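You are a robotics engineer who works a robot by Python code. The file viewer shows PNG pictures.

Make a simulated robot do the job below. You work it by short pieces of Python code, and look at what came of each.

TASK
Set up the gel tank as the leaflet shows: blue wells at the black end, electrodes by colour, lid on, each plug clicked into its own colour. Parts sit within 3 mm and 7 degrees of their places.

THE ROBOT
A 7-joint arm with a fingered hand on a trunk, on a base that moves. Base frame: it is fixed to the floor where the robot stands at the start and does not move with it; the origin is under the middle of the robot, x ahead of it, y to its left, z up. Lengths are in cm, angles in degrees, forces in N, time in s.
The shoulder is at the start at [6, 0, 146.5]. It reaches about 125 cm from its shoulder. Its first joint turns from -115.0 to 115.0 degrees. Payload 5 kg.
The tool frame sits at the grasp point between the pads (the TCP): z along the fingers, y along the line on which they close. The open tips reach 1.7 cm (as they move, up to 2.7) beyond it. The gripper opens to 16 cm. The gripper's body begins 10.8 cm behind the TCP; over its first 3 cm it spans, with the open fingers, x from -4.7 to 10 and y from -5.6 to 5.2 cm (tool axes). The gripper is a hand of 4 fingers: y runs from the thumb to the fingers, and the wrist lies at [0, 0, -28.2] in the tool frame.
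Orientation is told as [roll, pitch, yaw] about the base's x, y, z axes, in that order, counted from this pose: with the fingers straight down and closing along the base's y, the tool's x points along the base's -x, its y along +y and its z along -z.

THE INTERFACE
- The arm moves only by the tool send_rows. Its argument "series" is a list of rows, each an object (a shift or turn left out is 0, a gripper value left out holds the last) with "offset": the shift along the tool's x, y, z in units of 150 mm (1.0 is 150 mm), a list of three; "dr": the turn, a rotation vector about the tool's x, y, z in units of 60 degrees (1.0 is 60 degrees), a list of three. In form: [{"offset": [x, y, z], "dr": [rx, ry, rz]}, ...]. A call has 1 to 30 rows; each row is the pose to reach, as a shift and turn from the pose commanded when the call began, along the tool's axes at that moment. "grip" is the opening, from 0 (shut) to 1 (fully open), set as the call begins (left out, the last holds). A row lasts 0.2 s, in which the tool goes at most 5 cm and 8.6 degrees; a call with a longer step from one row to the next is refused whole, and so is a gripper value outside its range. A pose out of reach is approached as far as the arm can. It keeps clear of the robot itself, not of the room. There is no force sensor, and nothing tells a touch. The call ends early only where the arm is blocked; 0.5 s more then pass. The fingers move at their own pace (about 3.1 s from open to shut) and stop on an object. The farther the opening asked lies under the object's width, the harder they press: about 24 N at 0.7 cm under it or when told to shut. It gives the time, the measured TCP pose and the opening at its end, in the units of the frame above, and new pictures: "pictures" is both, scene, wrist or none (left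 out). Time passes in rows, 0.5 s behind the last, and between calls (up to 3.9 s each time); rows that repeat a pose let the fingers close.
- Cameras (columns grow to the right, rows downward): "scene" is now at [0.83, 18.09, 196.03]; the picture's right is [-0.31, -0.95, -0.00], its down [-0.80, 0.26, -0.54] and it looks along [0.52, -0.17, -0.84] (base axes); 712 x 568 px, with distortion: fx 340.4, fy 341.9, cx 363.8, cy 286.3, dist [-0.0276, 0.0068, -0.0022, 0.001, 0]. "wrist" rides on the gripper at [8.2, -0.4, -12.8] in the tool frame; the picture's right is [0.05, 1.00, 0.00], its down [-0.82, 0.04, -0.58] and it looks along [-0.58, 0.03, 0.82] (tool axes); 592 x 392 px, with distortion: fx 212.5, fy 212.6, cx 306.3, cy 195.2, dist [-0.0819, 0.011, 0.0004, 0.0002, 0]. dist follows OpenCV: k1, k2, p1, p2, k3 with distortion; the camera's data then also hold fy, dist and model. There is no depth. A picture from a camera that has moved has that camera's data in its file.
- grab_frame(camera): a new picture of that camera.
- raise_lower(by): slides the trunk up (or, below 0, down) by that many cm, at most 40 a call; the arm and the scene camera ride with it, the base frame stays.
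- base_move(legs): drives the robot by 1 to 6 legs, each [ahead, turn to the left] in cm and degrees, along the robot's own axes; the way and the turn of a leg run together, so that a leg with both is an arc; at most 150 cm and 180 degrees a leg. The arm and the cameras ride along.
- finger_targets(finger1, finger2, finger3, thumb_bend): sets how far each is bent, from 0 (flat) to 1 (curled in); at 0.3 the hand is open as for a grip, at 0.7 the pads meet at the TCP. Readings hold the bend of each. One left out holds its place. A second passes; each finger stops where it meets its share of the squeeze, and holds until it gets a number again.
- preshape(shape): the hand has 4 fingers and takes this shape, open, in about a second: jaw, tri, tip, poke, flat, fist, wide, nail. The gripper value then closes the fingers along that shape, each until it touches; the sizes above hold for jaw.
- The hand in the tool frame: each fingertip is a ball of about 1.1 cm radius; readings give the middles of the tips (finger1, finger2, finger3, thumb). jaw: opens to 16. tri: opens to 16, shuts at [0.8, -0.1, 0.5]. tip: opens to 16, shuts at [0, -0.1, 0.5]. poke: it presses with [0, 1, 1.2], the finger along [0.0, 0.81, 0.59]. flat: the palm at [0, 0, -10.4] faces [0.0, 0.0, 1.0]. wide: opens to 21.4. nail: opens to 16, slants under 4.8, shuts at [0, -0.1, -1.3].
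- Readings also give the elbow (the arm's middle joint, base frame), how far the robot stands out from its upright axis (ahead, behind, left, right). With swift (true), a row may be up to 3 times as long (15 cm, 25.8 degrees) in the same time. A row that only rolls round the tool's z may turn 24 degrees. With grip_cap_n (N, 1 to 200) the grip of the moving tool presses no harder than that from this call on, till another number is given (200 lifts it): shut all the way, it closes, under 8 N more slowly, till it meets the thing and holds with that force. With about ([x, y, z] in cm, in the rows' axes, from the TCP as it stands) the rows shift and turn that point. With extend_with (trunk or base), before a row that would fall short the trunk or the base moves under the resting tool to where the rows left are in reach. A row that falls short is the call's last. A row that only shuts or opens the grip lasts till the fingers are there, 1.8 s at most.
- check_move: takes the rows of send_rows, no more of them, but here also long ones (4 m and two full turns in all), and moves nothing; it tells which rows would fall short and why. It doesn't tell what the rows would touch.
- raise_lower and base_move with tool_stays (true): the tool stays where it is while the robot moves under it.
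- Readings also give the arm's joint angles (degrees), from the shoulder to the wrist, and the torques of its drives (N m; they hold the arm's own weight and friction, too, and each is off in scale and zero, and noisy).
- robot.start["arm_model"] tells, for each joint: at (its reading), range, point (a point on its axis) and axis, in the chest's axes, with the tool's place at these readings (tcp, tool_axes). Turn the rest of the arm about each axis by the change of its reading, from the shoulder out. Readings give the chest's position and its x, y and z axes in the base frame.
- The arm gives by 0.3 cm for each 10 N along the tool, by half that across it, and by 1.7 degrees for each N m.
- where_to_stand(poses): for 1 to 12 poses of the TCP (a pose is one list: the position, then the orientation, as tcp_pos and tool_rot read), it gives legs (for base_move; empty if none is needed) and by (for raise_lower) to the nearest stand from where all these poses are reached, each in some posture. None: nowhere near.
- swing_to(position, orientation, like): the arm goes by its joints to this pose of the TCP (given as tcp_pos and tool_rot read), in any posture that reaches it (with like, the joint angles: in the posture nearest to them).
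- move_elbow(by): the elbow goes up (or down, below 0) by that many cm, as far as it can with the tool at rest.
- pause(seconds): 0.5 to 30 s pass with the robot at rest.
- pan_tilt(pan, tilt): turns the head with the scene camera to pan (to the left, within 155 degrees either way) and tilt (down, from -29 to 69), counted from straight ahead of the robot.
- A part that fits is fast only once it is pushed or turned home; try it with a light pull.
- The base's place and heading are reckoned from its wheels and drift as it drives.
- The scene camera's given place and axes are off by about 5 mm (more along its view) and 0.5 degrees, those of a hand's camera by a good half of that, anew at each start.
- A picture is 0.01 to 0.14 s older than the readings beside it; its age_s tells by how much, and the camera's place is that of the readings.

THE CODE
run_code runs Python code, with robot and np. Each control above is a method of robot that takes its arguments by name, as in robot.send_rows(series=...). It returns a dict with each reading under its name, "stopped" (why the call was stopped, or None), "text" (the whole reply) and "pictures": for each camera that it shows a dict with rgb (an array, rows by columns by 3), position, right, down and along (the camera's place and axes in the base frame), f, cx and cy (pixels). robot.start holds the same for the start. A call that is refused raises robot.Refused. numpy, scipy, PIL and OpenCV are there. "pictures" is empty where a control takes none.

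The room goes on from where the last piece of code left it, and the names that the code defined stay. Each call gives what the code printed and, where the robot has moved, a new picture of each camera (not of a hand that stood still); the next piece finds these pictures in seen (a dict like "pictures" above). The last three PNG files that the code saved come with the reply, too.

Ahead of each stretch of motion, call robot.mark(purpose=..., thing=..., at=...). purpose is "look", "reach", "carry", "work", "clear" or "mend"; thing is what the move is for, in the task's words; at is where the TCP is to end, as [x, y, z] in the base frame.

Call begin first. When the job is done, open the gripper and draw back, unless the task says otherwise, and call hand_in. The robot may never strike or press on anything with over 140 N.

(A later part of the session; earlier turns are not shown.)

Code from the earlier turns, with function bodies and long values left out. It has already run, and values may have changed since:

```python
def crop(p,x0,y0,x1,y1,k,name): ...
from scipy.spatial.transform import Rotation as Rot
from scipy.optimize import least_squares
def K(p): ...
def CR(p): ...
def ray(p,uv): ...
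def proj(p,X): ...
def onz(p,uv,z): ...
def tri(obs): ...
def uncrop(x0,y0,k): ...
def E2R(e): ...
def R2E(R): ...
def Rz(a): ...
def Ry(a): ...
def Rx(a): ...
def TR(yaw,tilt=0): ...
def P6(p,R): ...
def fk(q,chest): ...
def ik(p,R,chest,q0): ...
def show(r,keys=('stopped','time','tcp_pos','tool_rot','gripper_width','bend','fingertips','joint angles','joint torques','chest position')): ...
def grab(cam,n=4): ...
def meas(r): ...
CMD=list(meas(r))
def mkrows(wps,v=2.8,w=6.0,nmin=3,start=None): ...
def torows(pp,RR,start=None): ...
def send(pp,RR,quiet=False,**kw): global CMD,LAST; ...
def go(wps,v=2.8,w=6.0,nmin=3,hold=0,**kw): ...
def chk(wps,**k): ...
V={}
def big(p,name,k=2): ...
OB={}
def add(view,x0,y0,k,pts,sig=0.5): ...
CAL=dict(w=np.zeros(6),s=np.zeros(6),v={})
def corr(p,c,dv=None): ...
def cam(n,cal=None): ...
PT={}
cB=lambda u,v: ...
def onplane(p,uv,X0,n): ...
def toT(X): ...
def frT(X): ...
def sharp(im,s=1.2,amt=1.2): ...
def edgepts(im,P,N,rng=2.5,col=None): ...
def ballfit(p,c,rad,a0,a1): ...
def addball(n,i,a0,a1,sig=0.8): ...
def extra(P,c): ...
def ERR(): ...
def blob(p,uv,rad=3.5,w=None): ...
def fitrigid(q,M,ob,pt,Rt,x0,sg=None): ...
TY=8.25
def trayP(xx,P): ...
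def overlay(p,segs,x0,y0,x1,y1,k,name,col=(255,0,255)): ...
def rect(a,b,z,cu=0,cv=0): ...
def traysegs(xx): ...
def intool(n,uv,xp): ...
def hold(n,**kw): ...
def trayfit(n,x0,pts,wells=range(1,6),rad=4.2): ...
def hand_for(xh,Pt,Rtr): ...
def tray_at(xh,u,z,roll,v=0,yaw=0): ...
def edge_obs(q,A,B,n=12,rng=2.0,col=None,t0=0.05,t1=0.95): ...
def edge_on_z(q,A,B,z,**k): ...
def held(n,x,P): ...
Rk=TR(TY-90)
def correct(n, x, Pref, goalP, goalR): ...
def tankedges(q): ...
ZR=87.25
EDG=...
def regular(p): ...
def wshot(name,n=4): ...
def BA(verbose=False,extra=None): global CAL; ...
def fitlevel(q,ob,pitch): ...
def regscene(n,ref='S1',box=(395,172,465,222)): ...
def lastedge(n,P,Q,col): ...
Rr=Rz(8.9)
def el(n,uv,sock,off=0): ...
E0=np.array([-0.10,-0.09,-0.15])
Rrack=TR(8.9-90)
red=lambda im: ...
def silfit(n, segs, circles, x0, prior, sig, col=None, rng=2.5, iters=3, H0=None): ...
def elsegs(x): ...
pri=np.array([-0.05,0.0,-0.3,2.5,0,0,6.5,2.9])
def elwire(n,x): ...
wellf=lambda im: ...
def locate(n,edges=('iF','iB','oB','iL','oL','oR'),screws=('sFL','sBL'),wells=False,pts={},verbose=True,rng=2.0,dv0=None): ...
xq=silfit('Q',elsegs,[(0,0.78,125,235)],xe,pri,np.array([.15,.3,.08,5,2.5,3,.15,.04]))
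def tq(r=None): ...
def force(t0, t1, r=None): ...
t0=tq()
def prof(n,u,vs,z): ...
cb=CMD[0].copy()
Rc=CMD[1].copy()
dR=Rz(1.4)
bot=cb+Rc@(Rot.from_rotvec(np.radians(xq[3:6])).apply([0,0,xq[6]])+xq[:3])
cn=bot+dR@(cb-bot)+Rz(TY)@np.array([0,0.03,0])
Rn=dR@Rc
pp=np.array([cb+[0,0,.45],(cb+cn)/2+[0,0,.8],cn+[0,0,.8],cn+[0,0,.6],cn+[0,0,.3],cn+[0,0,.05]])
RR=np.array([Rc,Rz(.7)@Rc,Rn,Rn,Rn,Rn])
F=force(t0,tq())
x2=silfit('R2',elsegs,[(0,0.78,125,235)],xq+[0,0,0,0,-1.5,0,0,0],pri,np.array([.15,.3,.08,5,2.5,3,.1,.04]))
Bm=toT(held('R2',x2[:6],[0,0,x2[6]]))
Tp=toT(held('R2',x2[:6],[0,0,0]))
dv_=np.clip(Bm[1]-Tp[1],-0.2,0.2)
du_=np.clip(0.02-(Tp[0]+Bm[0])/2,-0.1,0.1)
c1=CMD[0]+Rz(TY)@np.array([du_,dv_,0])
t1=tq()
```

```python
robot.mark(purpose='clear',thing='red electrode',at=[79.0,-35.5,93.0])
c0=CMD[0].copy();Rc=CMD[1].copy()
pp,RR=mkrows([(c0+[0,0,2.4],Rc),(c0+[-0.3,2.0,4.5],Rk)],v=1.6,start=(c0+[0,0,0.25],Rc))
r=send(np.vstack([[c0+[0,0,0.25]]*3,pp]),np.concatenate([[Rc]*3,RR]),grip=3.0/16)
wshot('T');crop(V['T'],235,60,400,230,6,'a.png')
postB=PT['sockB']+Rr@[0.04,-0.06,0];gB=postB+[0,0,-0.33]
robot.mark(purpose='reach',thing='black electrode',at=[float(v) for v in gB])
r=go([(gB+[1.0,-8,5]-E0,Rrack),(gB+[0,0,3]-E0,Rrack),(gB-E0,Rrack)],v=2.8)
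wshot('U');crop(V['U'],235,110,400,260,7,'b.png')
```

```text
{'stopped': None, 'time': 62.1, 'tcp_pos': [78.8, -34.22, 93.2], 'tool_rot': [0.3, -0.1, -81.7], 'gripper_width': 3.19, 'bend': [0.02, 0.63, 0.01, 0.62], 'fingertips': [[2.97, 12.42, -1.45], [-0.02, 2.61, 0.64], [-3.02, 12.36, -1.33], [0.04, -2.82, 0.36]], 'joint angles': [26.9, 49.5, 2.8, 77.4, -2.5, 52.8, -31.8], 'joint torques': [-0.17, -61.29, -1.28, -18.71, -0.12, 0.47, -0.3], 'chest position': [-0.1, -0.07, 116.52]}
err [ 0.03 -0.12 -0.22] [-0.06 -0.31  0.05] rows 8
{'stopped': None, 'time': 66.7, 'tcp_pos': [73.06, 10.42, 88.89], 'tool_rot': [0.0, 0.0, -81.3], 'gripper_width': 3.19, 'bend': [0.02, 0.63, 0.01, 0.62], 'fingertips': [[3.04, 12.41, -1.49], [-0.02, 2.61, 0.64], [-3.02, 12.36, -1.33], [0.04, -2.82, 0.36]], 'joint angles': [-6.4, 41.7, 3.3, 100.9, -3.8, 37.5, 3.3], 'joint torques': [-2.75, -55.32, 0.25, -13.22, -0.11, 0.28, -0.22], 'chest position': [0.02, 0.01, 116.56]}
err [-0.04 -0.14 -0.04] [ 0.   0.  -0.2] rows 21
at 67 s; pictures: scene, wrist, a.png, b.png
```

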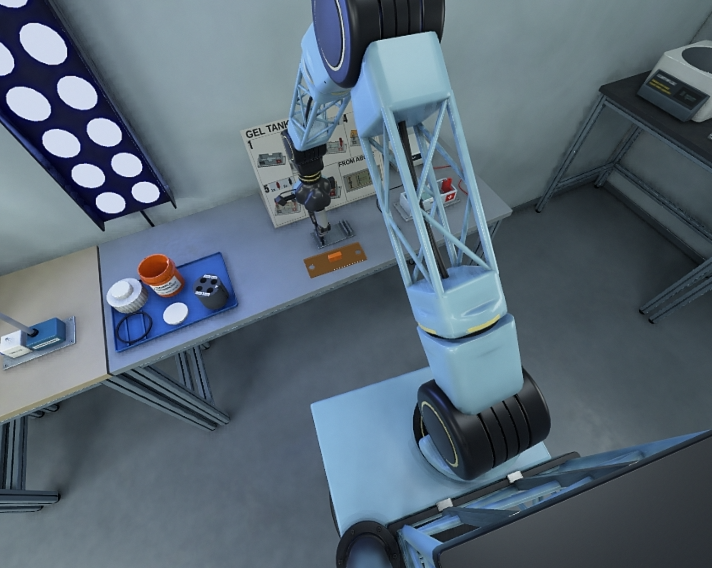

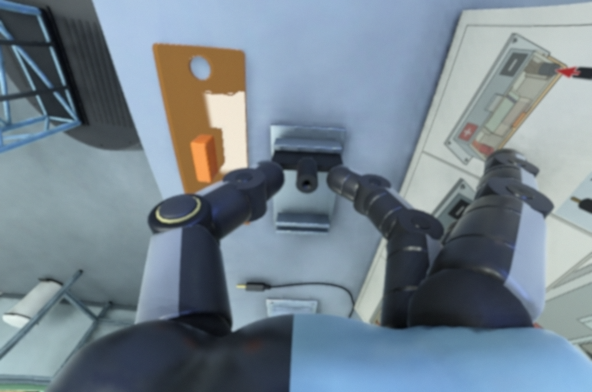

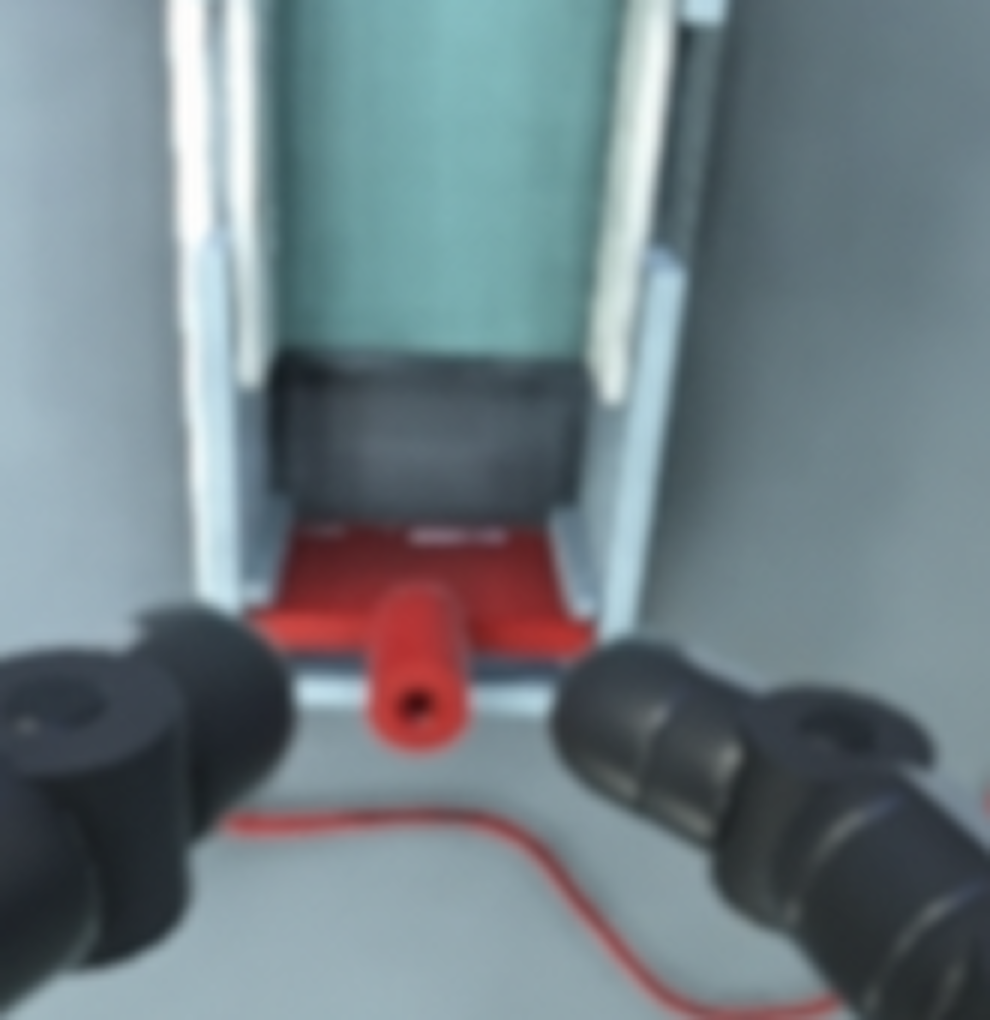

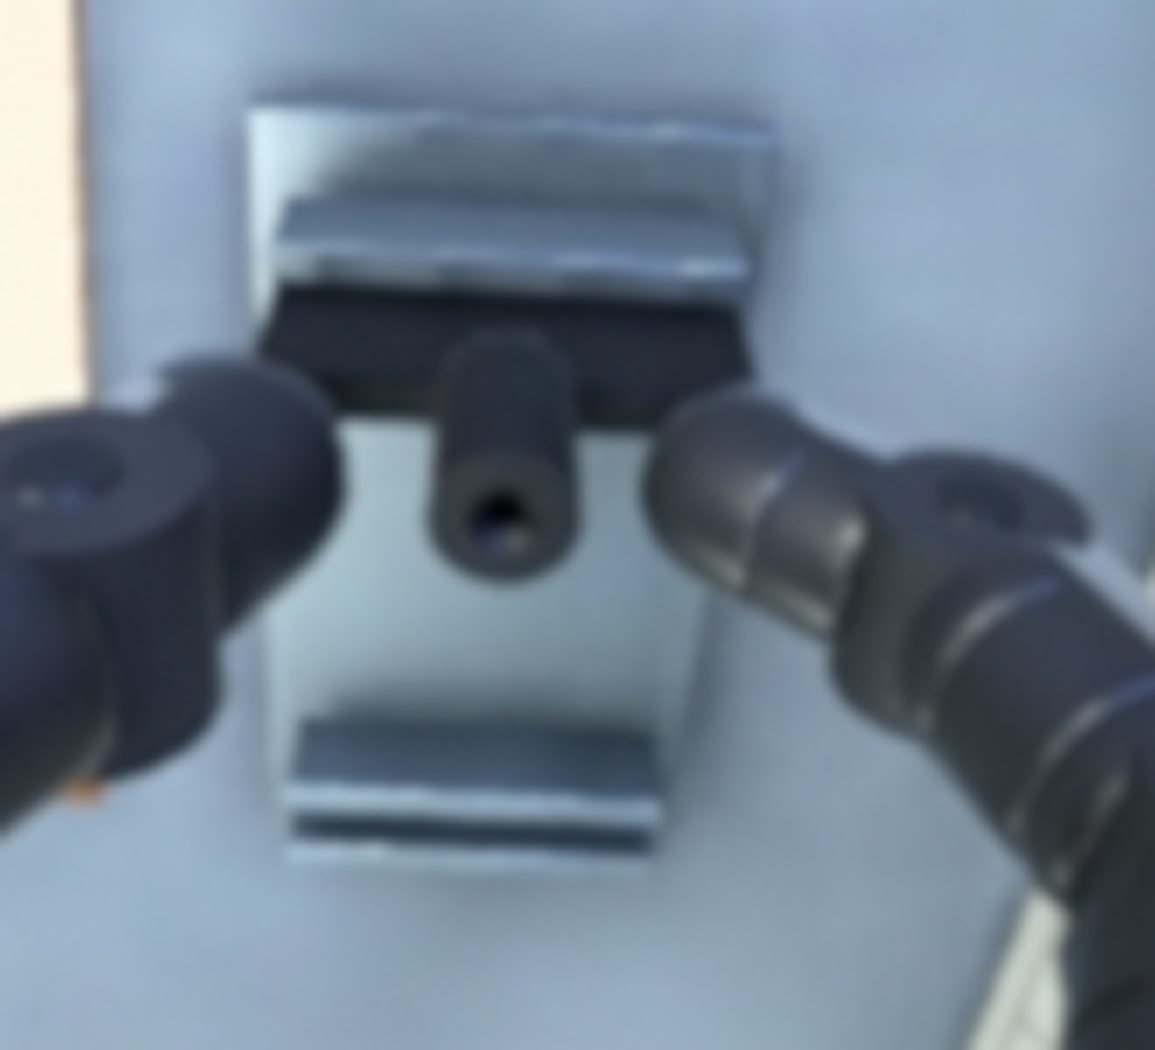

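```python
r=hold(1,grip=0.0);wshot('U2',2)
robot.mark(purpose='carry',thing='black electrode',at=[float(v) for v in frT([0,7.58,89.2])])
xg=np.array([0.0,0.08,-0.3,3.0,0,0]);ph,Rh=hand_for(xg,frT([0,7.58,87.75+6.45]),Rz(0.3)@Rk)
c0=CMD[0].copy();hov=ph-E0
r=go([(c0+[0,0,3.2],Rrack),(c0+[0.6,-5,6.5],Rrack),(hov+[-0.6,5,1.6],Rh),(hov,Rh)],v=2.6)
wshot('W');crop(sharp(V['W']['rgb'],1.2,0.5),245,90,375,215,8,'a.png')
```

```text
{'stopped': None, 'time': 68.7, 'tcp_pos': [73.07, 10.44, 88.85], 'tool_rot': [0.0, 0.0, -81.3], 'gripper_width': 1.37, 'bend': [0.16, 0.69, 0.16, 0.67], 'fingertips': [[2.99, 10.84, -0.14], [-0.03, 1.49, 0.48], [-2.96, 10.73, -0.22], [-0.08, -1.64, 0.24]], 'joint angles': [-6.5, 41.8, 3.3, 100.9, -3.8, 37.4, 3.3], 'joint torques': [-0.76, -54.76, -0.7, -14.23, -0.29, 0.45, -0.43], 'chest position': [0.02, -0.0, 116.55]}
err [-0.03 -0.12 -0.08] [ 0.   0.  -0.2] rows 1
{'stopped': None, 'time': 72.8, 'tcp_pos': [76.73, -21.36, 93.88], 'tool_rot': [3.0, -0.1, -81.4], 'gripper_width': 1.37, 'bend': [0.23, 0.69, 0.23, 0.67], 'fingertips': [[3.03, 9.91, 0.33], [-0.03, 1.49, 0.48], [-3.02, 9.87, 0.35], [-0.08, -1.64, 0.24]], 'joint angles': [20.1, 41.7, 4.1, 92.4, -2.2, 43.2, -24.1], 'joint torques': [-1.53, -57.33, -1.54, -14.41, -0.16, 0.36, -0.39], 'chest position': [0.03, -0.03, 116.55]}
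err [-0.06 -0.25 -0.17] [-0.1  -0.01  0.05] rows 18
at 73 s; pictures: scene, wrist, a.png
```

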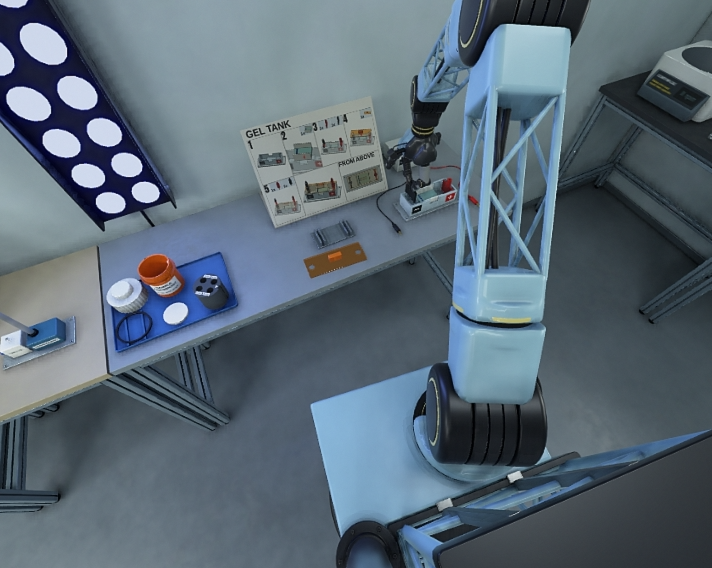

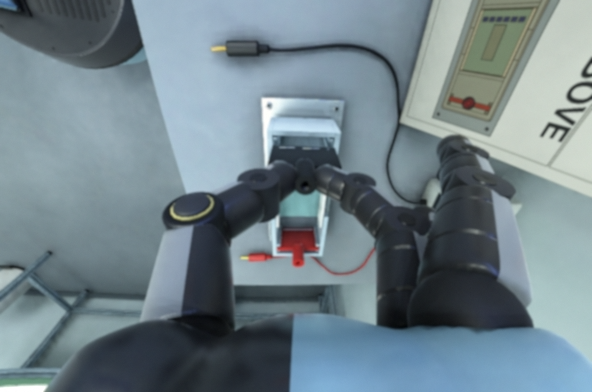

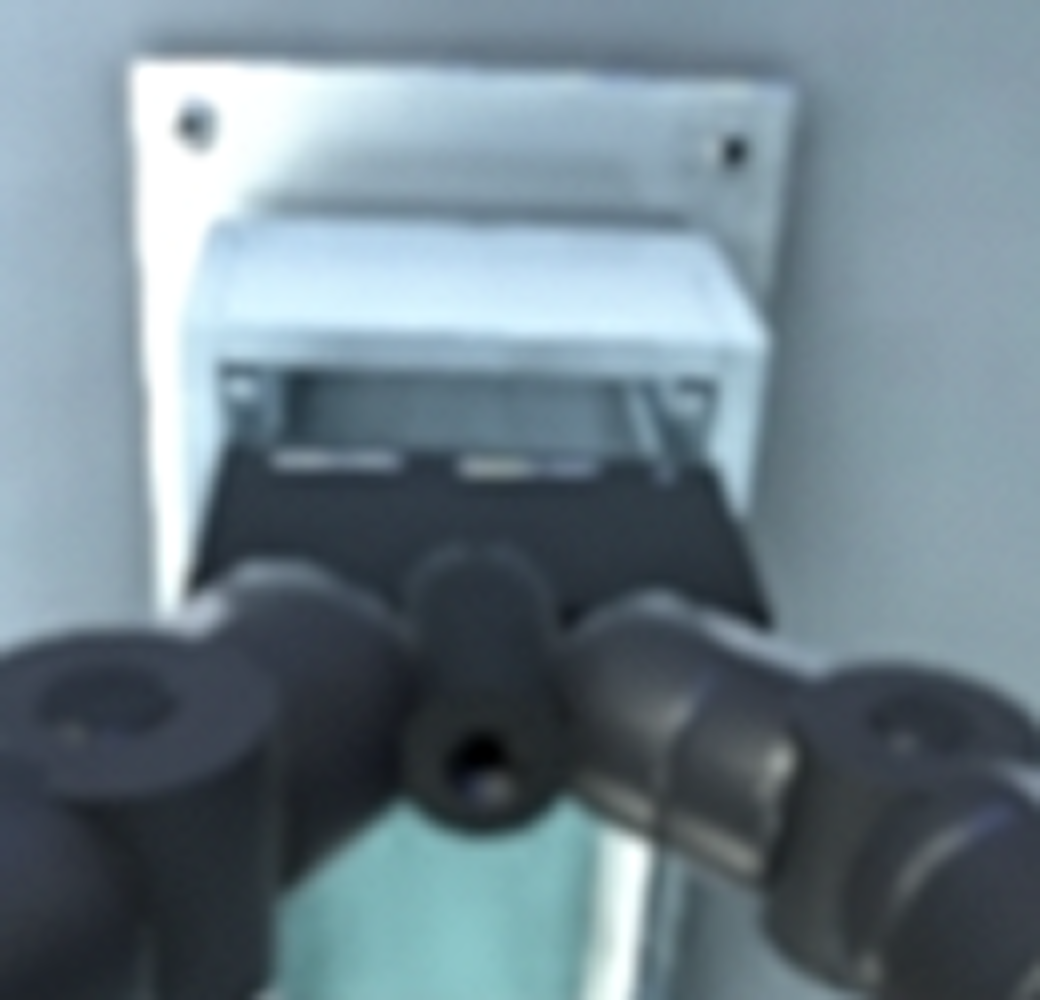

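```python
EDG.update(iL=([-2.2,8.44,ZR],[2.2,8.44,ZR]),oBn=([3.5,8.8,ZR],[3.5,7.0,ZR]),iF3=([-2.97,8.3,ZR],[-2.97,7.5,ZR]),iB3=([2.97,8.3,ZR],[2.97,7.5,ZR]),iRr=([-2,-9.0,ZR],[-1.2,-9.0,ZR]))
uW=uncrop(245,90,8)
locate('W',('iL','oBn','iF3','iB3'),pts=dict(rib6=uW(241,386),rib4=uW(690,400)))
for k in ('sFL','sBL','rib6','rib4'): print(k,(proj(cam('W'),PT[k])[0]-[245,90]+.5)*8-.5)
def elsegs(x):
    H=x[6];w_=x[7];t=0.28
    return [[[t,-2.75,H],[t,2.75,H]],[[t,-w_,H-.4],[t,-w_,3.0]],[[t,w_,H-.4],[t,w_,3.0]]]
xw=silfit('W',elsegs,[(0,0.78,145,215)],xq,np.array([-0.03,0.0,-0.32,2.5,0,0,6.45,2.91]),np.array([.15,.3,.06,5,2.5,3,.05,.03]))
for P in ([0,-2.9,xw[6]],[0,2.9,xw[6]],[0,0,0]): print(toT(held('W',xw[:6],P)))
zb=toT(held('W',xw[:6],[0,0,xw[6]]))[2]
vs=np.arange(7.3,8.5,0.1);print(np.round(vs,1))
for u in (-2.7,-2.45,-0.5,1.9,2.5,2.7): print(u,np.round(prof('W',u,vs,zb)[:,1]).astype(int))
overlay(cam('W'),elwire('W',xw)+[frT(rect(3.5,8.97,ZR)),frT(rect(2.97,8.44,ZR))],255,110,365,205,9,'a.png',(0,255,0))
```

```text
W dv [ 0.04  0.03 -0.01  0.01  0.02  0.02] cost 3.44 {'iL': 12, 'oBn': 11, 'iF3': 12, 'iB3': 12} ['rib6', 'rib4', 'sFL', 'sBL']
sFL [189.96 124.97]
sBL [734.24 148.  ]
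rib6 [241.22 385.6 ]
rib4 [689.11 399.62]
fit [-0.04 -0.02 -0.34  2.61 -1.97 -2.87  6.44  2.97] sd [0.05 0.03 0.06 0.37 0.37 0.74 0.05 0.02] cost 14.06 [9, 10, 10, 14]
[-2.93  7.01 87.78]
[ 2.86  7.33 87.81]
[-0.08  7.41 94.22]
[7.3 7.4 7.5 7.6 7.7 7.8 7.9 8.  8.1 8.2 8.3 8.4 8.5]
-2.7 [ 63  63  64  73  87  98 103 107 119 146 172 168 137]
-2.45 [ 63  70  75  83  93 100 105 108 113 123 131 131 129]
-0.5 [ 58  58  60  74  95 112 118 118 117 118 117 114 114]
1.9 [ 59  59  61  71  90 105 112 118 125 132 137 134 126]
2.5 [ 63  70  75  80  84  86  90  98 110 129 151 157 139]
2.7 [ 59  59  63  76  95 109 117 124 130 137 142 141 127]
at 73 s; pictures: a.png
```

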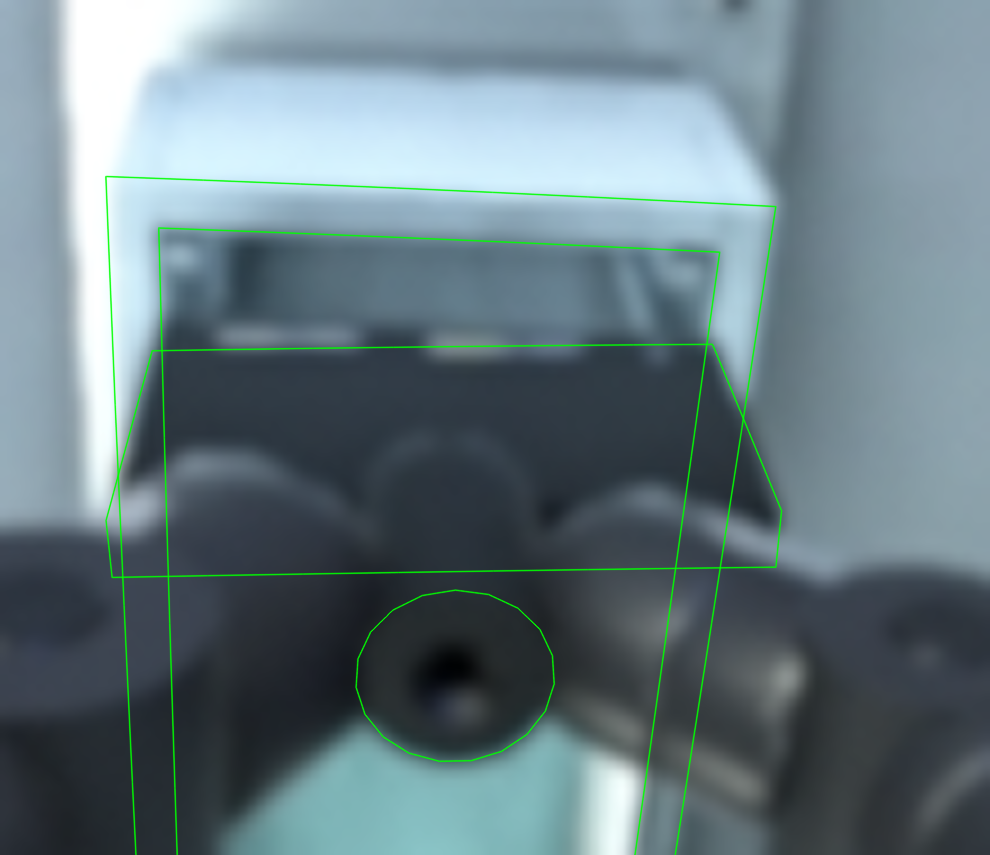

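```python
t0=tq();e0=ERR();c0=CMD[0]+Rz(TY)@np.array([0.04,0.17,0])
r=go([(c0+[0,0,-0.35],CMD[1]),(c0+[0,0,-1.35],CMD[1])],v=0.4);F=force(t0,tq());print('F',F)
if F[2]<5:
    r=go([(c0+[0,0,-4.4],CMD[1])],v=0.7);F=force(t0,tq());print('F',F)
    if F[2]<5:
        r=go([(c0+[0,0,-5.0],CMD[1])],v=0.3);print('F',force(t0,tq()))
wshot('X');crop(sharp(V['X']['rgb'],1.2,0.5),245,90,375,215,8,'a.png')
```

```text
{'stopped': None, 'time': 74.2, 'tcp_pos': [76.8, -21.04, 92.44], 'tool_rot': [3.0, -0.1, -81.4], 'gripper_width': 1.37, 'bend': [0.23, 0.69, 0.23, 0.67], 'fingertips': [[3.03, 9.91, 0.33], [-0.03, 1.49, 0.48], [-3.02, 9.87, 0.35], [-0.08, -1.64, 0.24]], 'joint angles': [19.8, 42.7, 4.0, 92.7, -2.3, 41.9, -23.8], 'joint torques': [-1.69, -57.06, -0.29, -16.99, -0.22, 0.1, -0.18], 'chest position': [0.04, -0.02, 116.55]}
err [-0.   -0.1  -0.26] [-0.1  -0.01  0.05] rows 5
F [-1.39 -0.09 -0.33]
{'stopped': None, 'time': 76.0, 'tcp_pos': [76.79, -21.19, 89.45], 'tool_rot': [3.0, -0.2, -81.4], 'gripper_width': 1.35, 'bend': [0.24, 0.68, 0.23, 0.67], 'fingertips': [[3.03, 9.91, 0.33], [-0.03, 1.49, 0.48], [-3.02, 9.87, 0.35], [-0.08, -1.64, 0.24]], 'joint angles': [19.7, 44.9, 3.8, 92.9, -2.5, 39.5, -23.8], 'joint torques': [-1.5, -58.36, -0.12, -13.95, 0.46, 0.3, -0.37], 'chest position': [0.03, -0.02, 116.55]}
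err [-0.01 -0.25 -0.2 ] [-0.2  -0.03  0.05] rows 7
F [-0.43 -1.71 -1.04]
{'stopped': None, 'time': 77.0, 'tcp_pos': [76.77, -21.08, 89.07], 'tool_rot': [3.0, -0.2, -81.4], 'gripper_width': 1.31, 'bend': [0.26, 0.68, 0.23, 0.67], 'fingertips': [[2.98, 9.45, 0.62], [-0.03, 1.49, 0.48], [-3.02, 9.87, 0.35], [-0.08, -1.64, 0.24]], 'joint angles': [19.7, 45.3, 3.8, 92.9, -2.5, 39.1, -23.8], 'joint torques': [-2.33, -56.67, -1.25, -14.12, -0.04, 0.33, -0.38], 'chest position': [0.02, -0.02, 116.56]}
err [-0.03 -0.14  0.02] [-0.2  -0.03  0.05] rows 4
F [-0.34 -0.68  0.95]
at 77 s; pictures: scene, wrist, a.png
```

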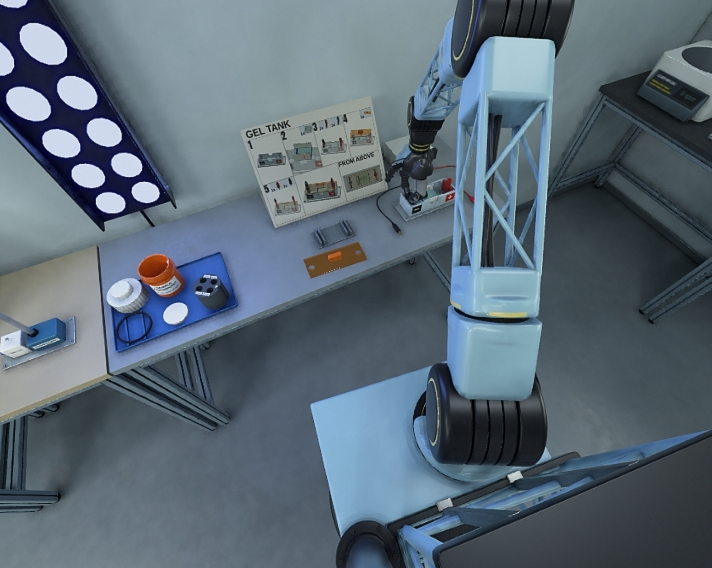

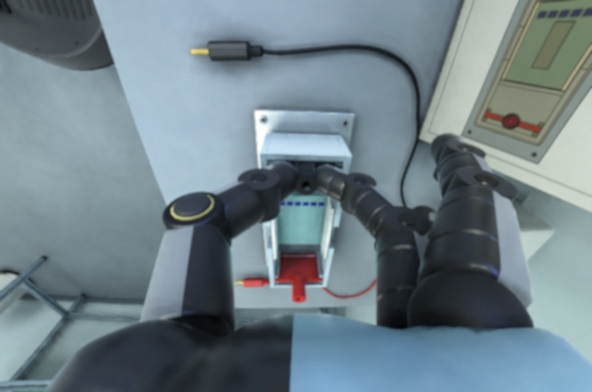

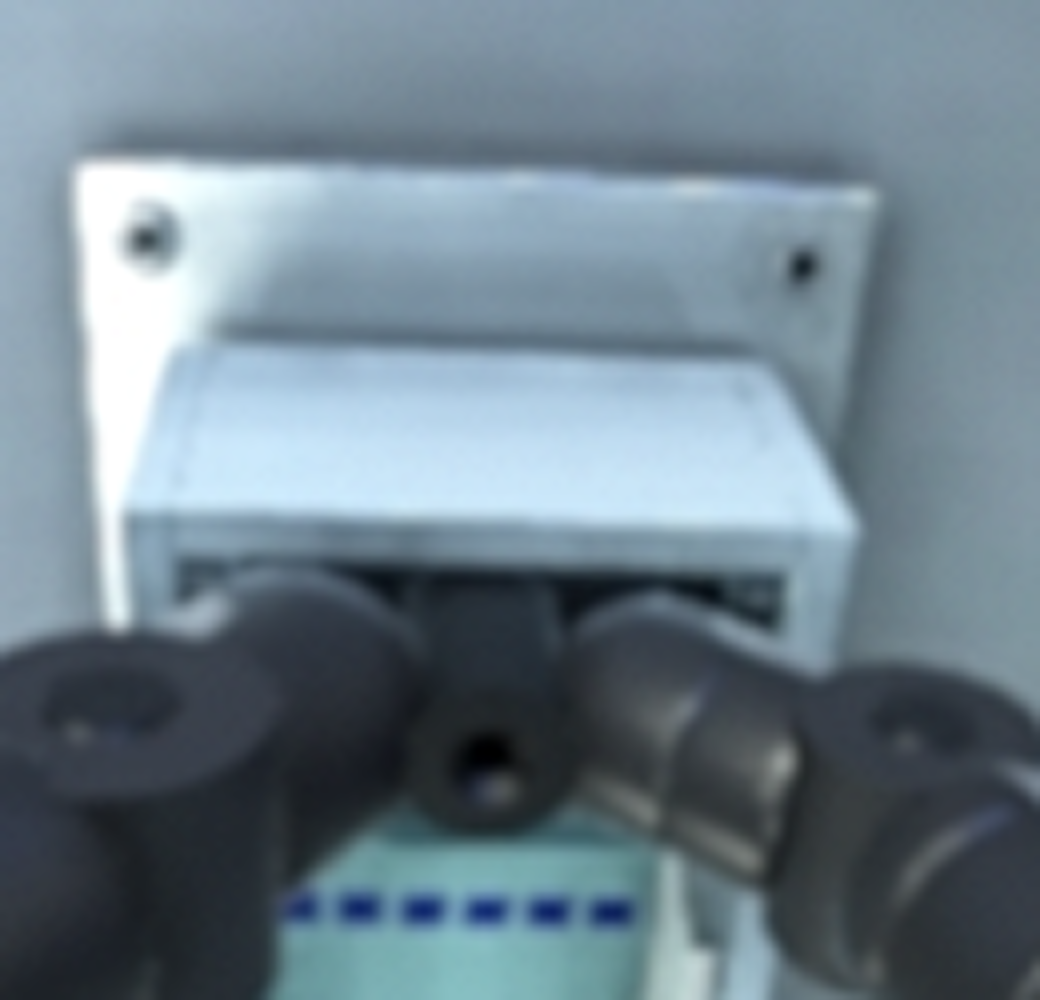

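```python
crop(V['X'],440,0,592,170,6,'a.png')
crop(V['N'],130,0,250,170,6,'b.png')
crop(V['U'],145,35,260,195,6,'c.png')
```

```text
at 77 s; pictures: a.png, b.png, c.png
```

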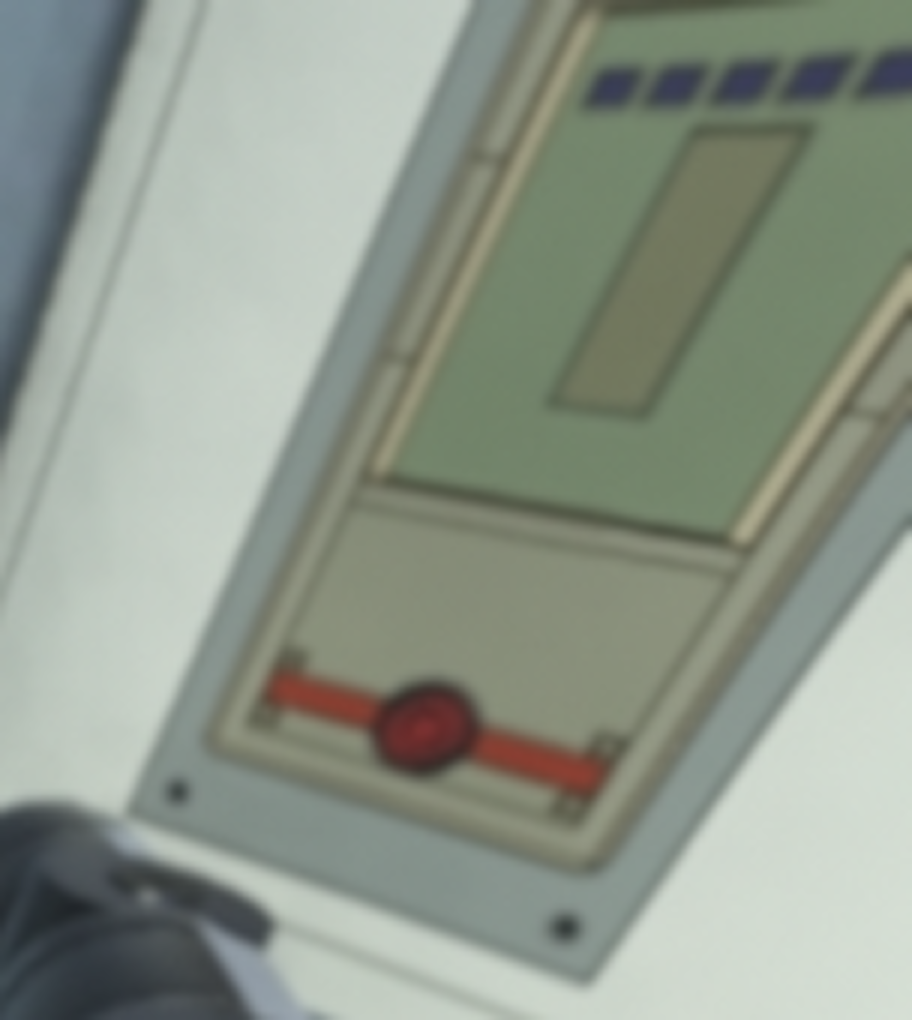

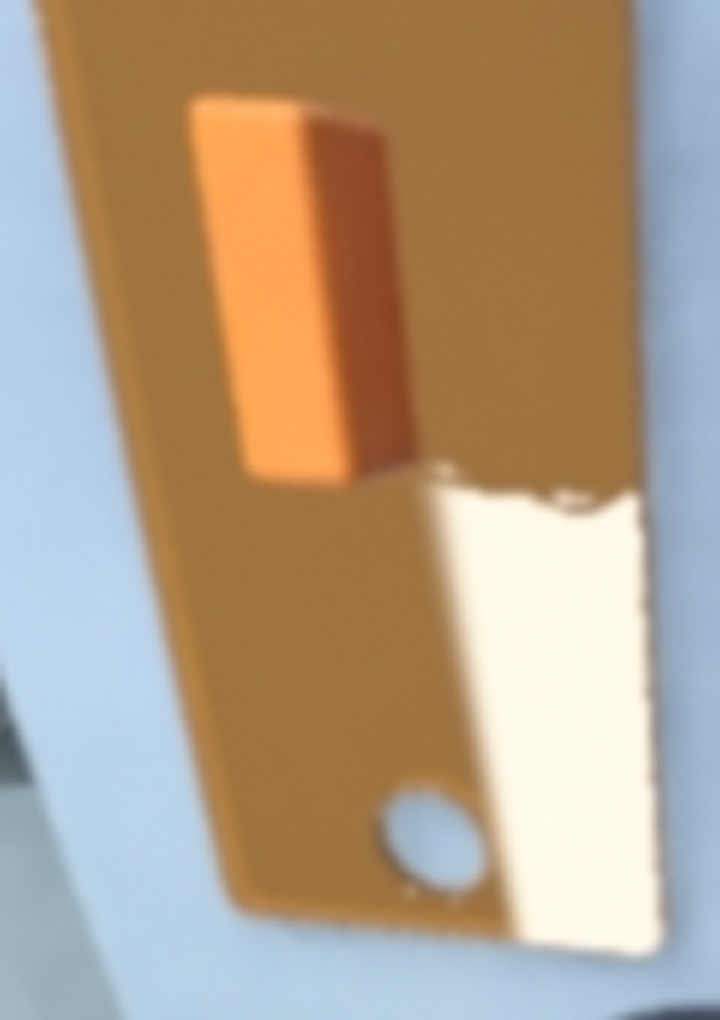

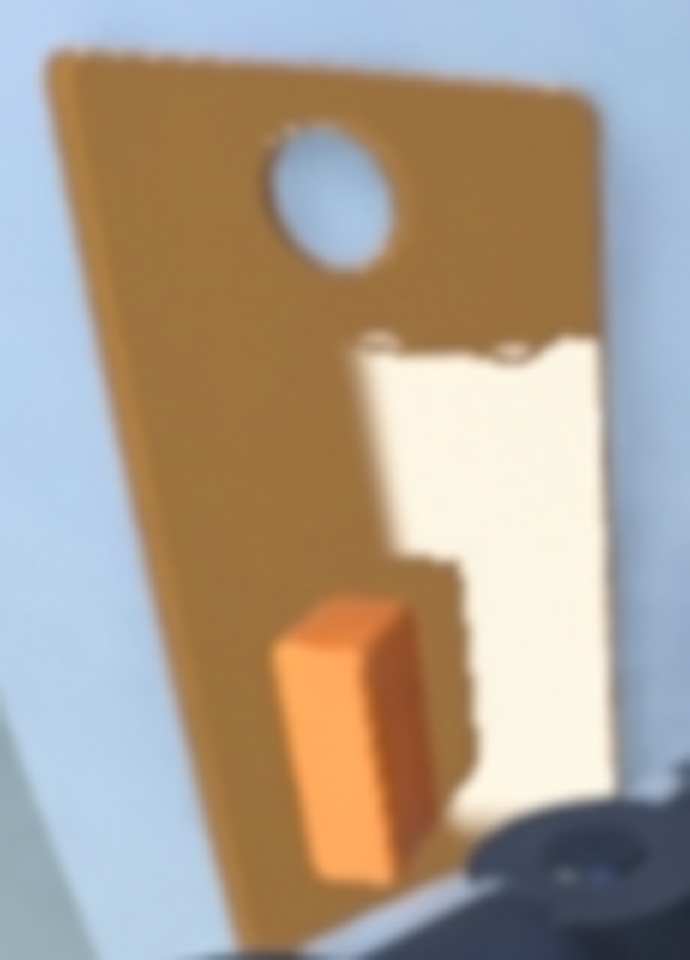

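```python
add('N',130,0,6,dict(hFL=(188,96),hBL=(307,101),hBR=(352,488),hFR=(245,477),holeR=(436,841)))
add('B',230,0,6,dict(hFL=(571,238),hBL=(623,302),hBR=(453,467),hFR=(404,405)))
add('U',145,35,6,dict(hFL=(271,645),hBL=(366,652),hBR=(396,889),hFR=(313,880),holeL=(334,198)))
add('C',225,180,7,dict(hFL=(357,478),hBR=(508,592),hFR=(455,607)))
vsave=dict(CAL['v']);wsave=CAL['w'].copy();PTsave=dict(PT)
H_={n:tri([(cam(v),OB[n][v][0]) for v in OB[n]]) for n in 'hFL hBL hBR hFR holeL holeR'.split()}
for n,v in H_.items(): print(n,v)
hc=np.mean([H_[n][0] for n in 'hFL hBL hBR hFR'.split()],0);dl=H_['holeL'][0]-H_['holeR'][0];ly=np.degrees(np.arctan2(dl[1],dl[0]))-90
print(hc,(H_['holeL'][0]+H_['holeR'][0])/2,ly,np.linalg.norm(dl))
for n in 'hFL hBL hBR hFR'.split(): print(Rz(-ly)@(H_[n][0]-hc))
uNl=uncrop(130,0,6)
print('handle base',onplane(cam('N'),uNl(385,133),hc+Rz(ly)@[0.65,0,0],Rz(ly)[:,0]),onplane(cam('N'),uNl(418,463),hc+Rz(ly)@[0.65,0,0],Rz(ly)[:,0]))
uUl=uncrop(145,35,6)
print('hole',[Rz(-ly)@(onz(cam('U'),uUl(*u_),82.4)-H_['holeL'][0]) for u_ in [(320,123),(347,273),(272,190),(397,205)]])
```

```text
hFL (array([62.77,  9.83, 84.43]), [array([-0.4, -0. ]), array([-0.3, -0.1]), array([ 0.3, -0.8]), array([0.3, 0.3])])
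hBL (array([64.18,  9.99, 84.51]), [array([-0.5, -0.1]), array([-0.1,  0.6]), array([-0.1, -0.5])])
hBR (array([64.51,  6.  , 84.72]), [array([-1.4, -0.5]), array([-0.1,  0.4]), array([-0.3,  0.1]), array([ 0.5, -0.5])])
hFR (array([63.19,  5.9 , 84.73]), [array([-0.9, -0.4]), array([0. , 0.7]), array([-0. ,  0.1]), array([-0.1, -0.3])])
holeL (array([63.02, 15.51, 82.38]), [array([ 0.4, -0.1]), array([0. , 0.1]), array([-0., -0.]), array([ 0.1, -0.2]), array([ 0.3, -0.1]), array([-0.7,  0.6])])
holeR (array([64.36,  0.4 , 82.38]), [array([-0.4,  0.3]), array([ 0.3, -0.1]), array([-0.,  0.]), array([ 0.2, -0.2]), array([ 0., -0.]), array([-0.9, -0.7])])
[63.66  7.93 84.6 ] [63.69  7.96 82.38] 5.087385559184142 15.174576862296766
[-0.72  1.97 -0.17]
[ 0.7   2.   -0.09]
[ 0.67 -2.    0.12]
[-0.65 -1.98  0.13]
handle base [64.14  9.85 82.42] [64.49  6.01 82.49]
hole [array([-0.  ,  0.96,  0.02]), array([ 0.14, -0.89,  0.02]), array([-0.78,  0.09,  0.02]), array([0.95, 0.03, 0.02])]
at 77 s; pictures: none, as the robot has not moved
```

```python
robot.mark(purpose='clear',thing='black electrode',at=[76.5,-19.5,93.0])
c0=CMD[0].copy();Rc=CMD[1].copy()
pp,RR=mkrows([(c0+[0,0,2.4],Rc),(c0+[-0.6,1.5,4.6],Rc)],v=1.6,start=(c0+[0,0,0.25],Rc))
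r=send(np.vstack([[c0+[0,0,0.25]]*3,pp]),np.concatenate([[Rc]*3,RR]),grip=2.8/16)
wshot('Y');crop(V['Y'],235,60,400,280,5,'a.png')
hc=np.array([63.68,7.95,84.55]);Rlid=TR(ly-90);Rgl=Rlid@Rx(-5);gL=np.array([hc[0],hc[1],84.38])+Rlid@[0,-0.04,0]
robot.mark(purpose='reach',thing='lid',at=[float(v) for v in gL])
E0=np.array([-0.07,-0.13,-0.13])
r=go([(gL+[2.0,-5,7]-E0,Rgl),(gL+[0,0,3]-E0,Rgl),(gL-E0,Rgl)],v=2.8)
wshot('Z');big(V['Z'],'b.png')
```

```text
{'stopped': None, 'time': 79.1, 'tcp_pos': [76.02, -19.53, 93.51], 'tool_rot': [3.0, -0.2, -81.4], 'gripper_width': 2.9, 'bend': [0.02, 0.63, 0.01, 0.63], 'fingertips': [[3.06, 12.45, -1.46], [-0.07, 2.47, 0.65], [-2.99, 12.47, -1.56], [-0.05, -2.77, 0.44]], 'joint angles': [18.8, 41.0, 4.0, 94.5, -2.3, 41.7, -22.8], 'joint torques': [0.2, -55.55, -1.01, -16.58, -0.16, 0.32, -0.42], 'chest position': [0.03, -0.01, 116.55]}
err [-0.18 -0.09 -0.14] [-0.2  -0.03  0.05] rows 8
{'stopped': None, 'time': 82.8, 'tcp_pos': [63.61, 8.1, 84.65], 'tool_rot': [4.6, -0.1, -84.7], 'gripper_width': 2.94, 'bend': [0.02, 0.63, 0.01, 0.63], 'fingertips': [[3.06, 12.45, -1.46], [-0.07, 2.47, 0.65], [-2.99, 12.47, -1.56], [0.01, -2.62, 0.47]], 'joint angles': [-7.8, 37.8, 0.4, 119.4, -1.8, 18.2, 4.4], 'joint torques': [0.14, -43.51, -1.87, -9.54, 0.11, 0.05, -0.29], 'chest position': [-0.01, 0.01, 116.57]}
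err [-0.1   0.02  0.14] [-0.14  0.39  0.21] rows 16
at 83 s; pictures: scene, wrist, a.png, b.png
```

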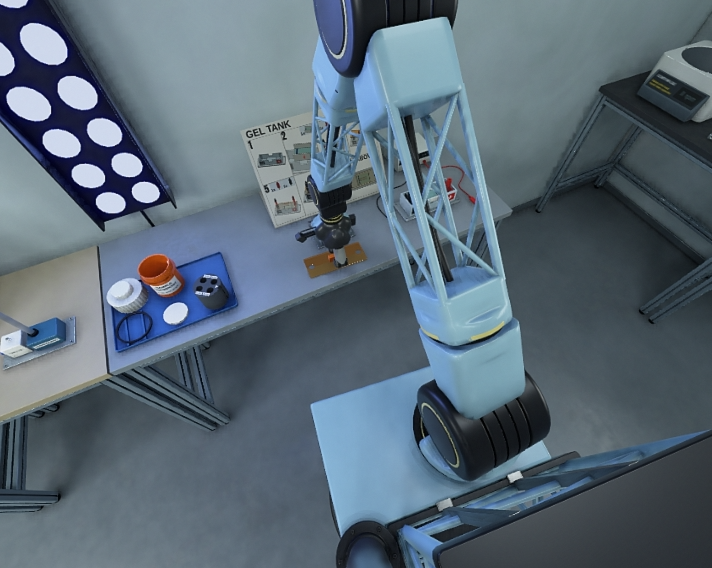

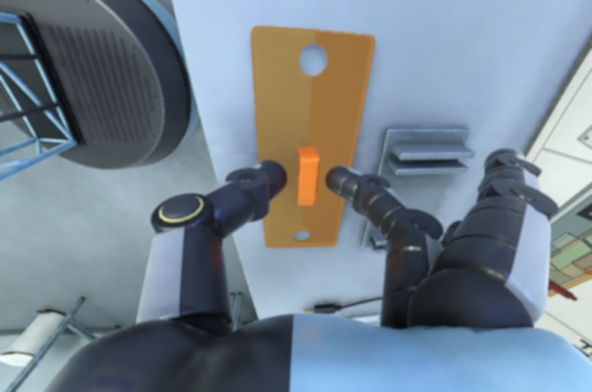

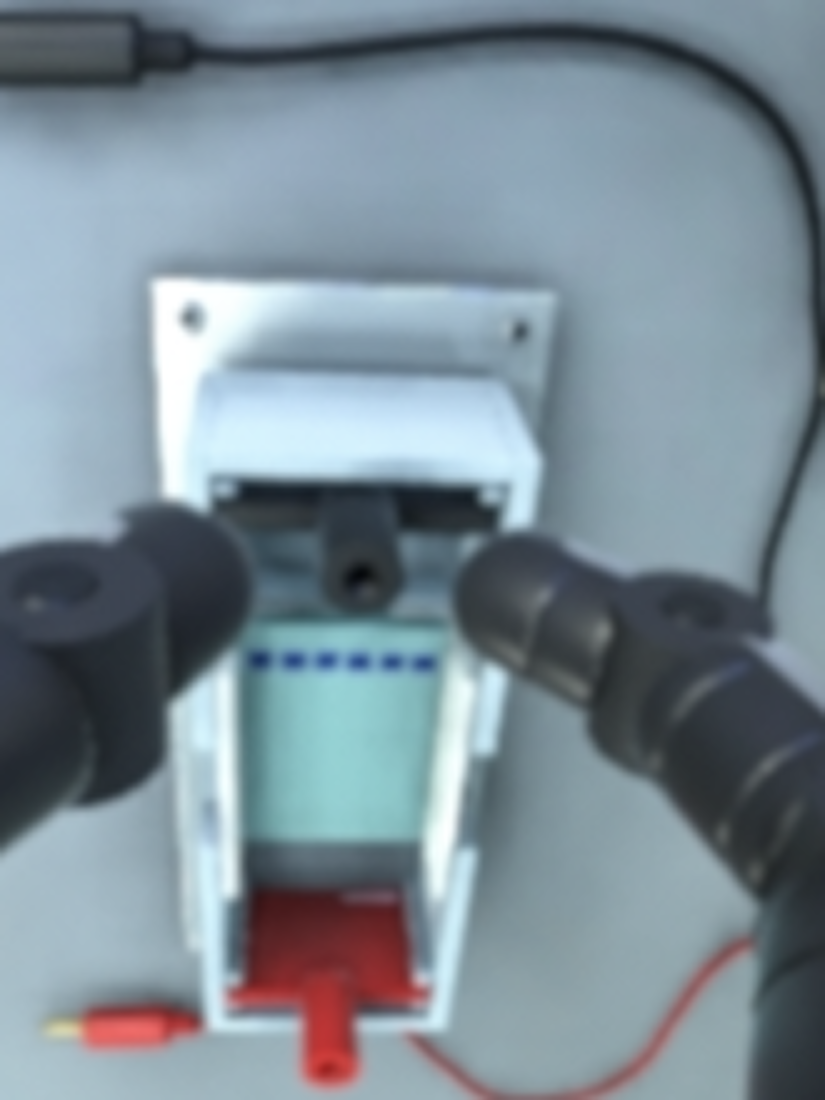

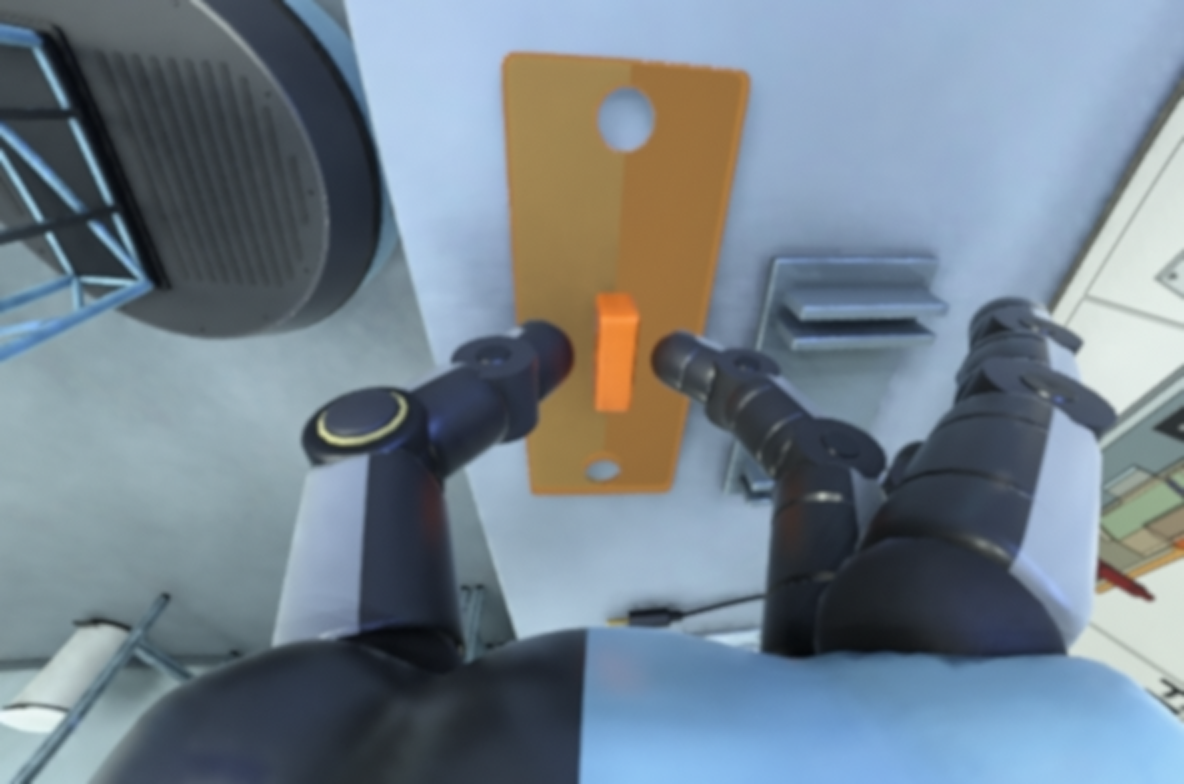

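```python
crop(V['Z'],265,135,355,255,9,'a.png')
def holefit(n,c,rad,z,col=None):
    q=cam(n);c=np.array([c[0],c[1],z],float)
    for it in range(3):
        an=np.linspace(0,2*np.pi,32,endpoint=False);P=c+rad*np.c_[np.cos(an),np.sin(an),0*an];uv=proj(q,P);N=uv-proj(q,c)[0];N/=np.linalg.norm(N,axis=1)[:,None]
        E,st=edgepts(V[n]['rgb'],uv,N,3 if it==0 else 2,col);X=np.array([onz(q,e_,z) for e_ in E[st>5]])
        rr=least_squares(lambda x:np.linalg.norm(X[:,:2]-x[:2],axis=1)-x[2],[c[0],c[1],rad],loss='soft_l1',f_scale=.05);c[:2]=rr.x[:2];rad=rr.x[2]
    return c,rad
for z in (82.3,82.5,82.7):
    a_,ra=holefit('Z',PT['holeL'],0.95,z);b_,rb_=holefit('Z',PT['holeR'],0.9,z);print(z,a_,ra,b_,rb_,np.linalg.norm(a_-b_))
q=cam('Z');uZ=uncrop(0,0,2);Ul=Rz(ly)[:,1]
print(onplane(q,uZ(617,293),hc+2*Ul,Ul),onplane(q,uZ(617,315),hc+2*Ul,Ul),onplane(q,uZ(613,411),hc-2*Ul,Ul),V['Z']['tcp'][0])
```

```text
82.3 [63.14 15.51 82.3 ] 0.8895306386905736 [64.46  0.29 82.3 ] 0.7362072077133004 15.280548071004798
82.5 [63.12 15.51 82.5 ] 0.8778254195800658 [64.42  0.49 82.5 ] 0.7265879719928308 15.079428975517649
82.7 [63.09 15.52 82.7 ] 0.8661200329622689 [64.39  0.69 82.7 ] 0.7169701357259324 14.878342687958652
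[63.67  9.96 82.76] [63.52  9.94 84.64] [63.97  5.97 84.7 ] [63.62  8.   84.6 ]
at 83 s; pictures: a.png
```

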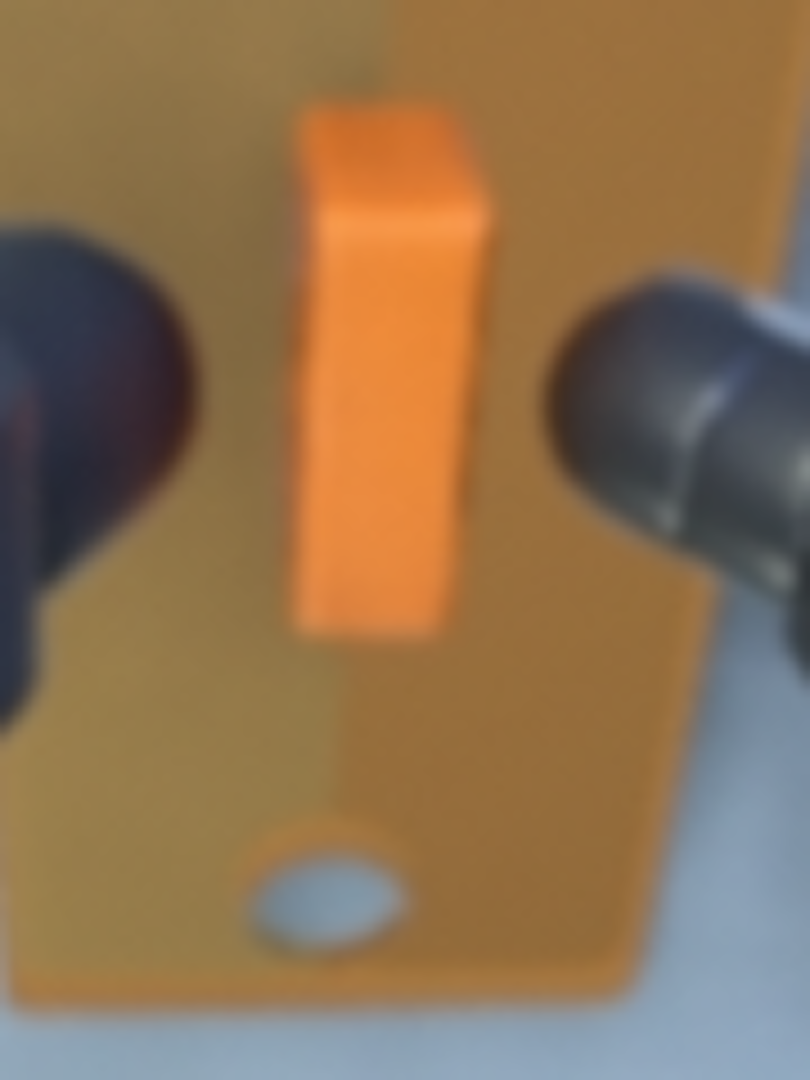

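```python
c0=CMD[0].copy();Rc=CMD[1].copy()
pp=np.array([c0+[0,0,z] for z in (0.1,0.1,0.03,0,0,0.3,1.0,2.2,3.6,5.0)]);pp[-2:]+=np.array([[0.1,-0.2,0],[0.3,-0.7,0]])
r=send(pp,np.array([Rc]*len(pp)),grip=0.0)
wshot('Z2');big(V['Z2'],'b.png')
```

```text
{'stopped': None, 'time': 85.3, 'tcp_pos': [63.97, 7.38, 89.35], 'tool_rot': [4.9, -0.1, -84.7], 'gripper_width': 0.92, 'bend': [0.25, 0.69, 0.15, 0.67], 'fingertips': [[3.0, 9.62, 0.31], [-0.01, 1.42, 0.63], [-2.99, 10.77, -0.11], [-0.03, -1.71, 0.3]], 'joint angles': [-6.8, 32.7, 0.7, 119.5, -1.7, 22.8, 3.5], 'joint torques': [-1.27, -47.37, -2.13, -12.18, -0.15, 0.18, -0.44], 'chest position': [0.06, 0.01, 116.55]}
err [-0.04  0.   -0.16] [-0.11  0.09  0.21] rows 10
at 85 s; pictures: scene, wrist, b.png
```

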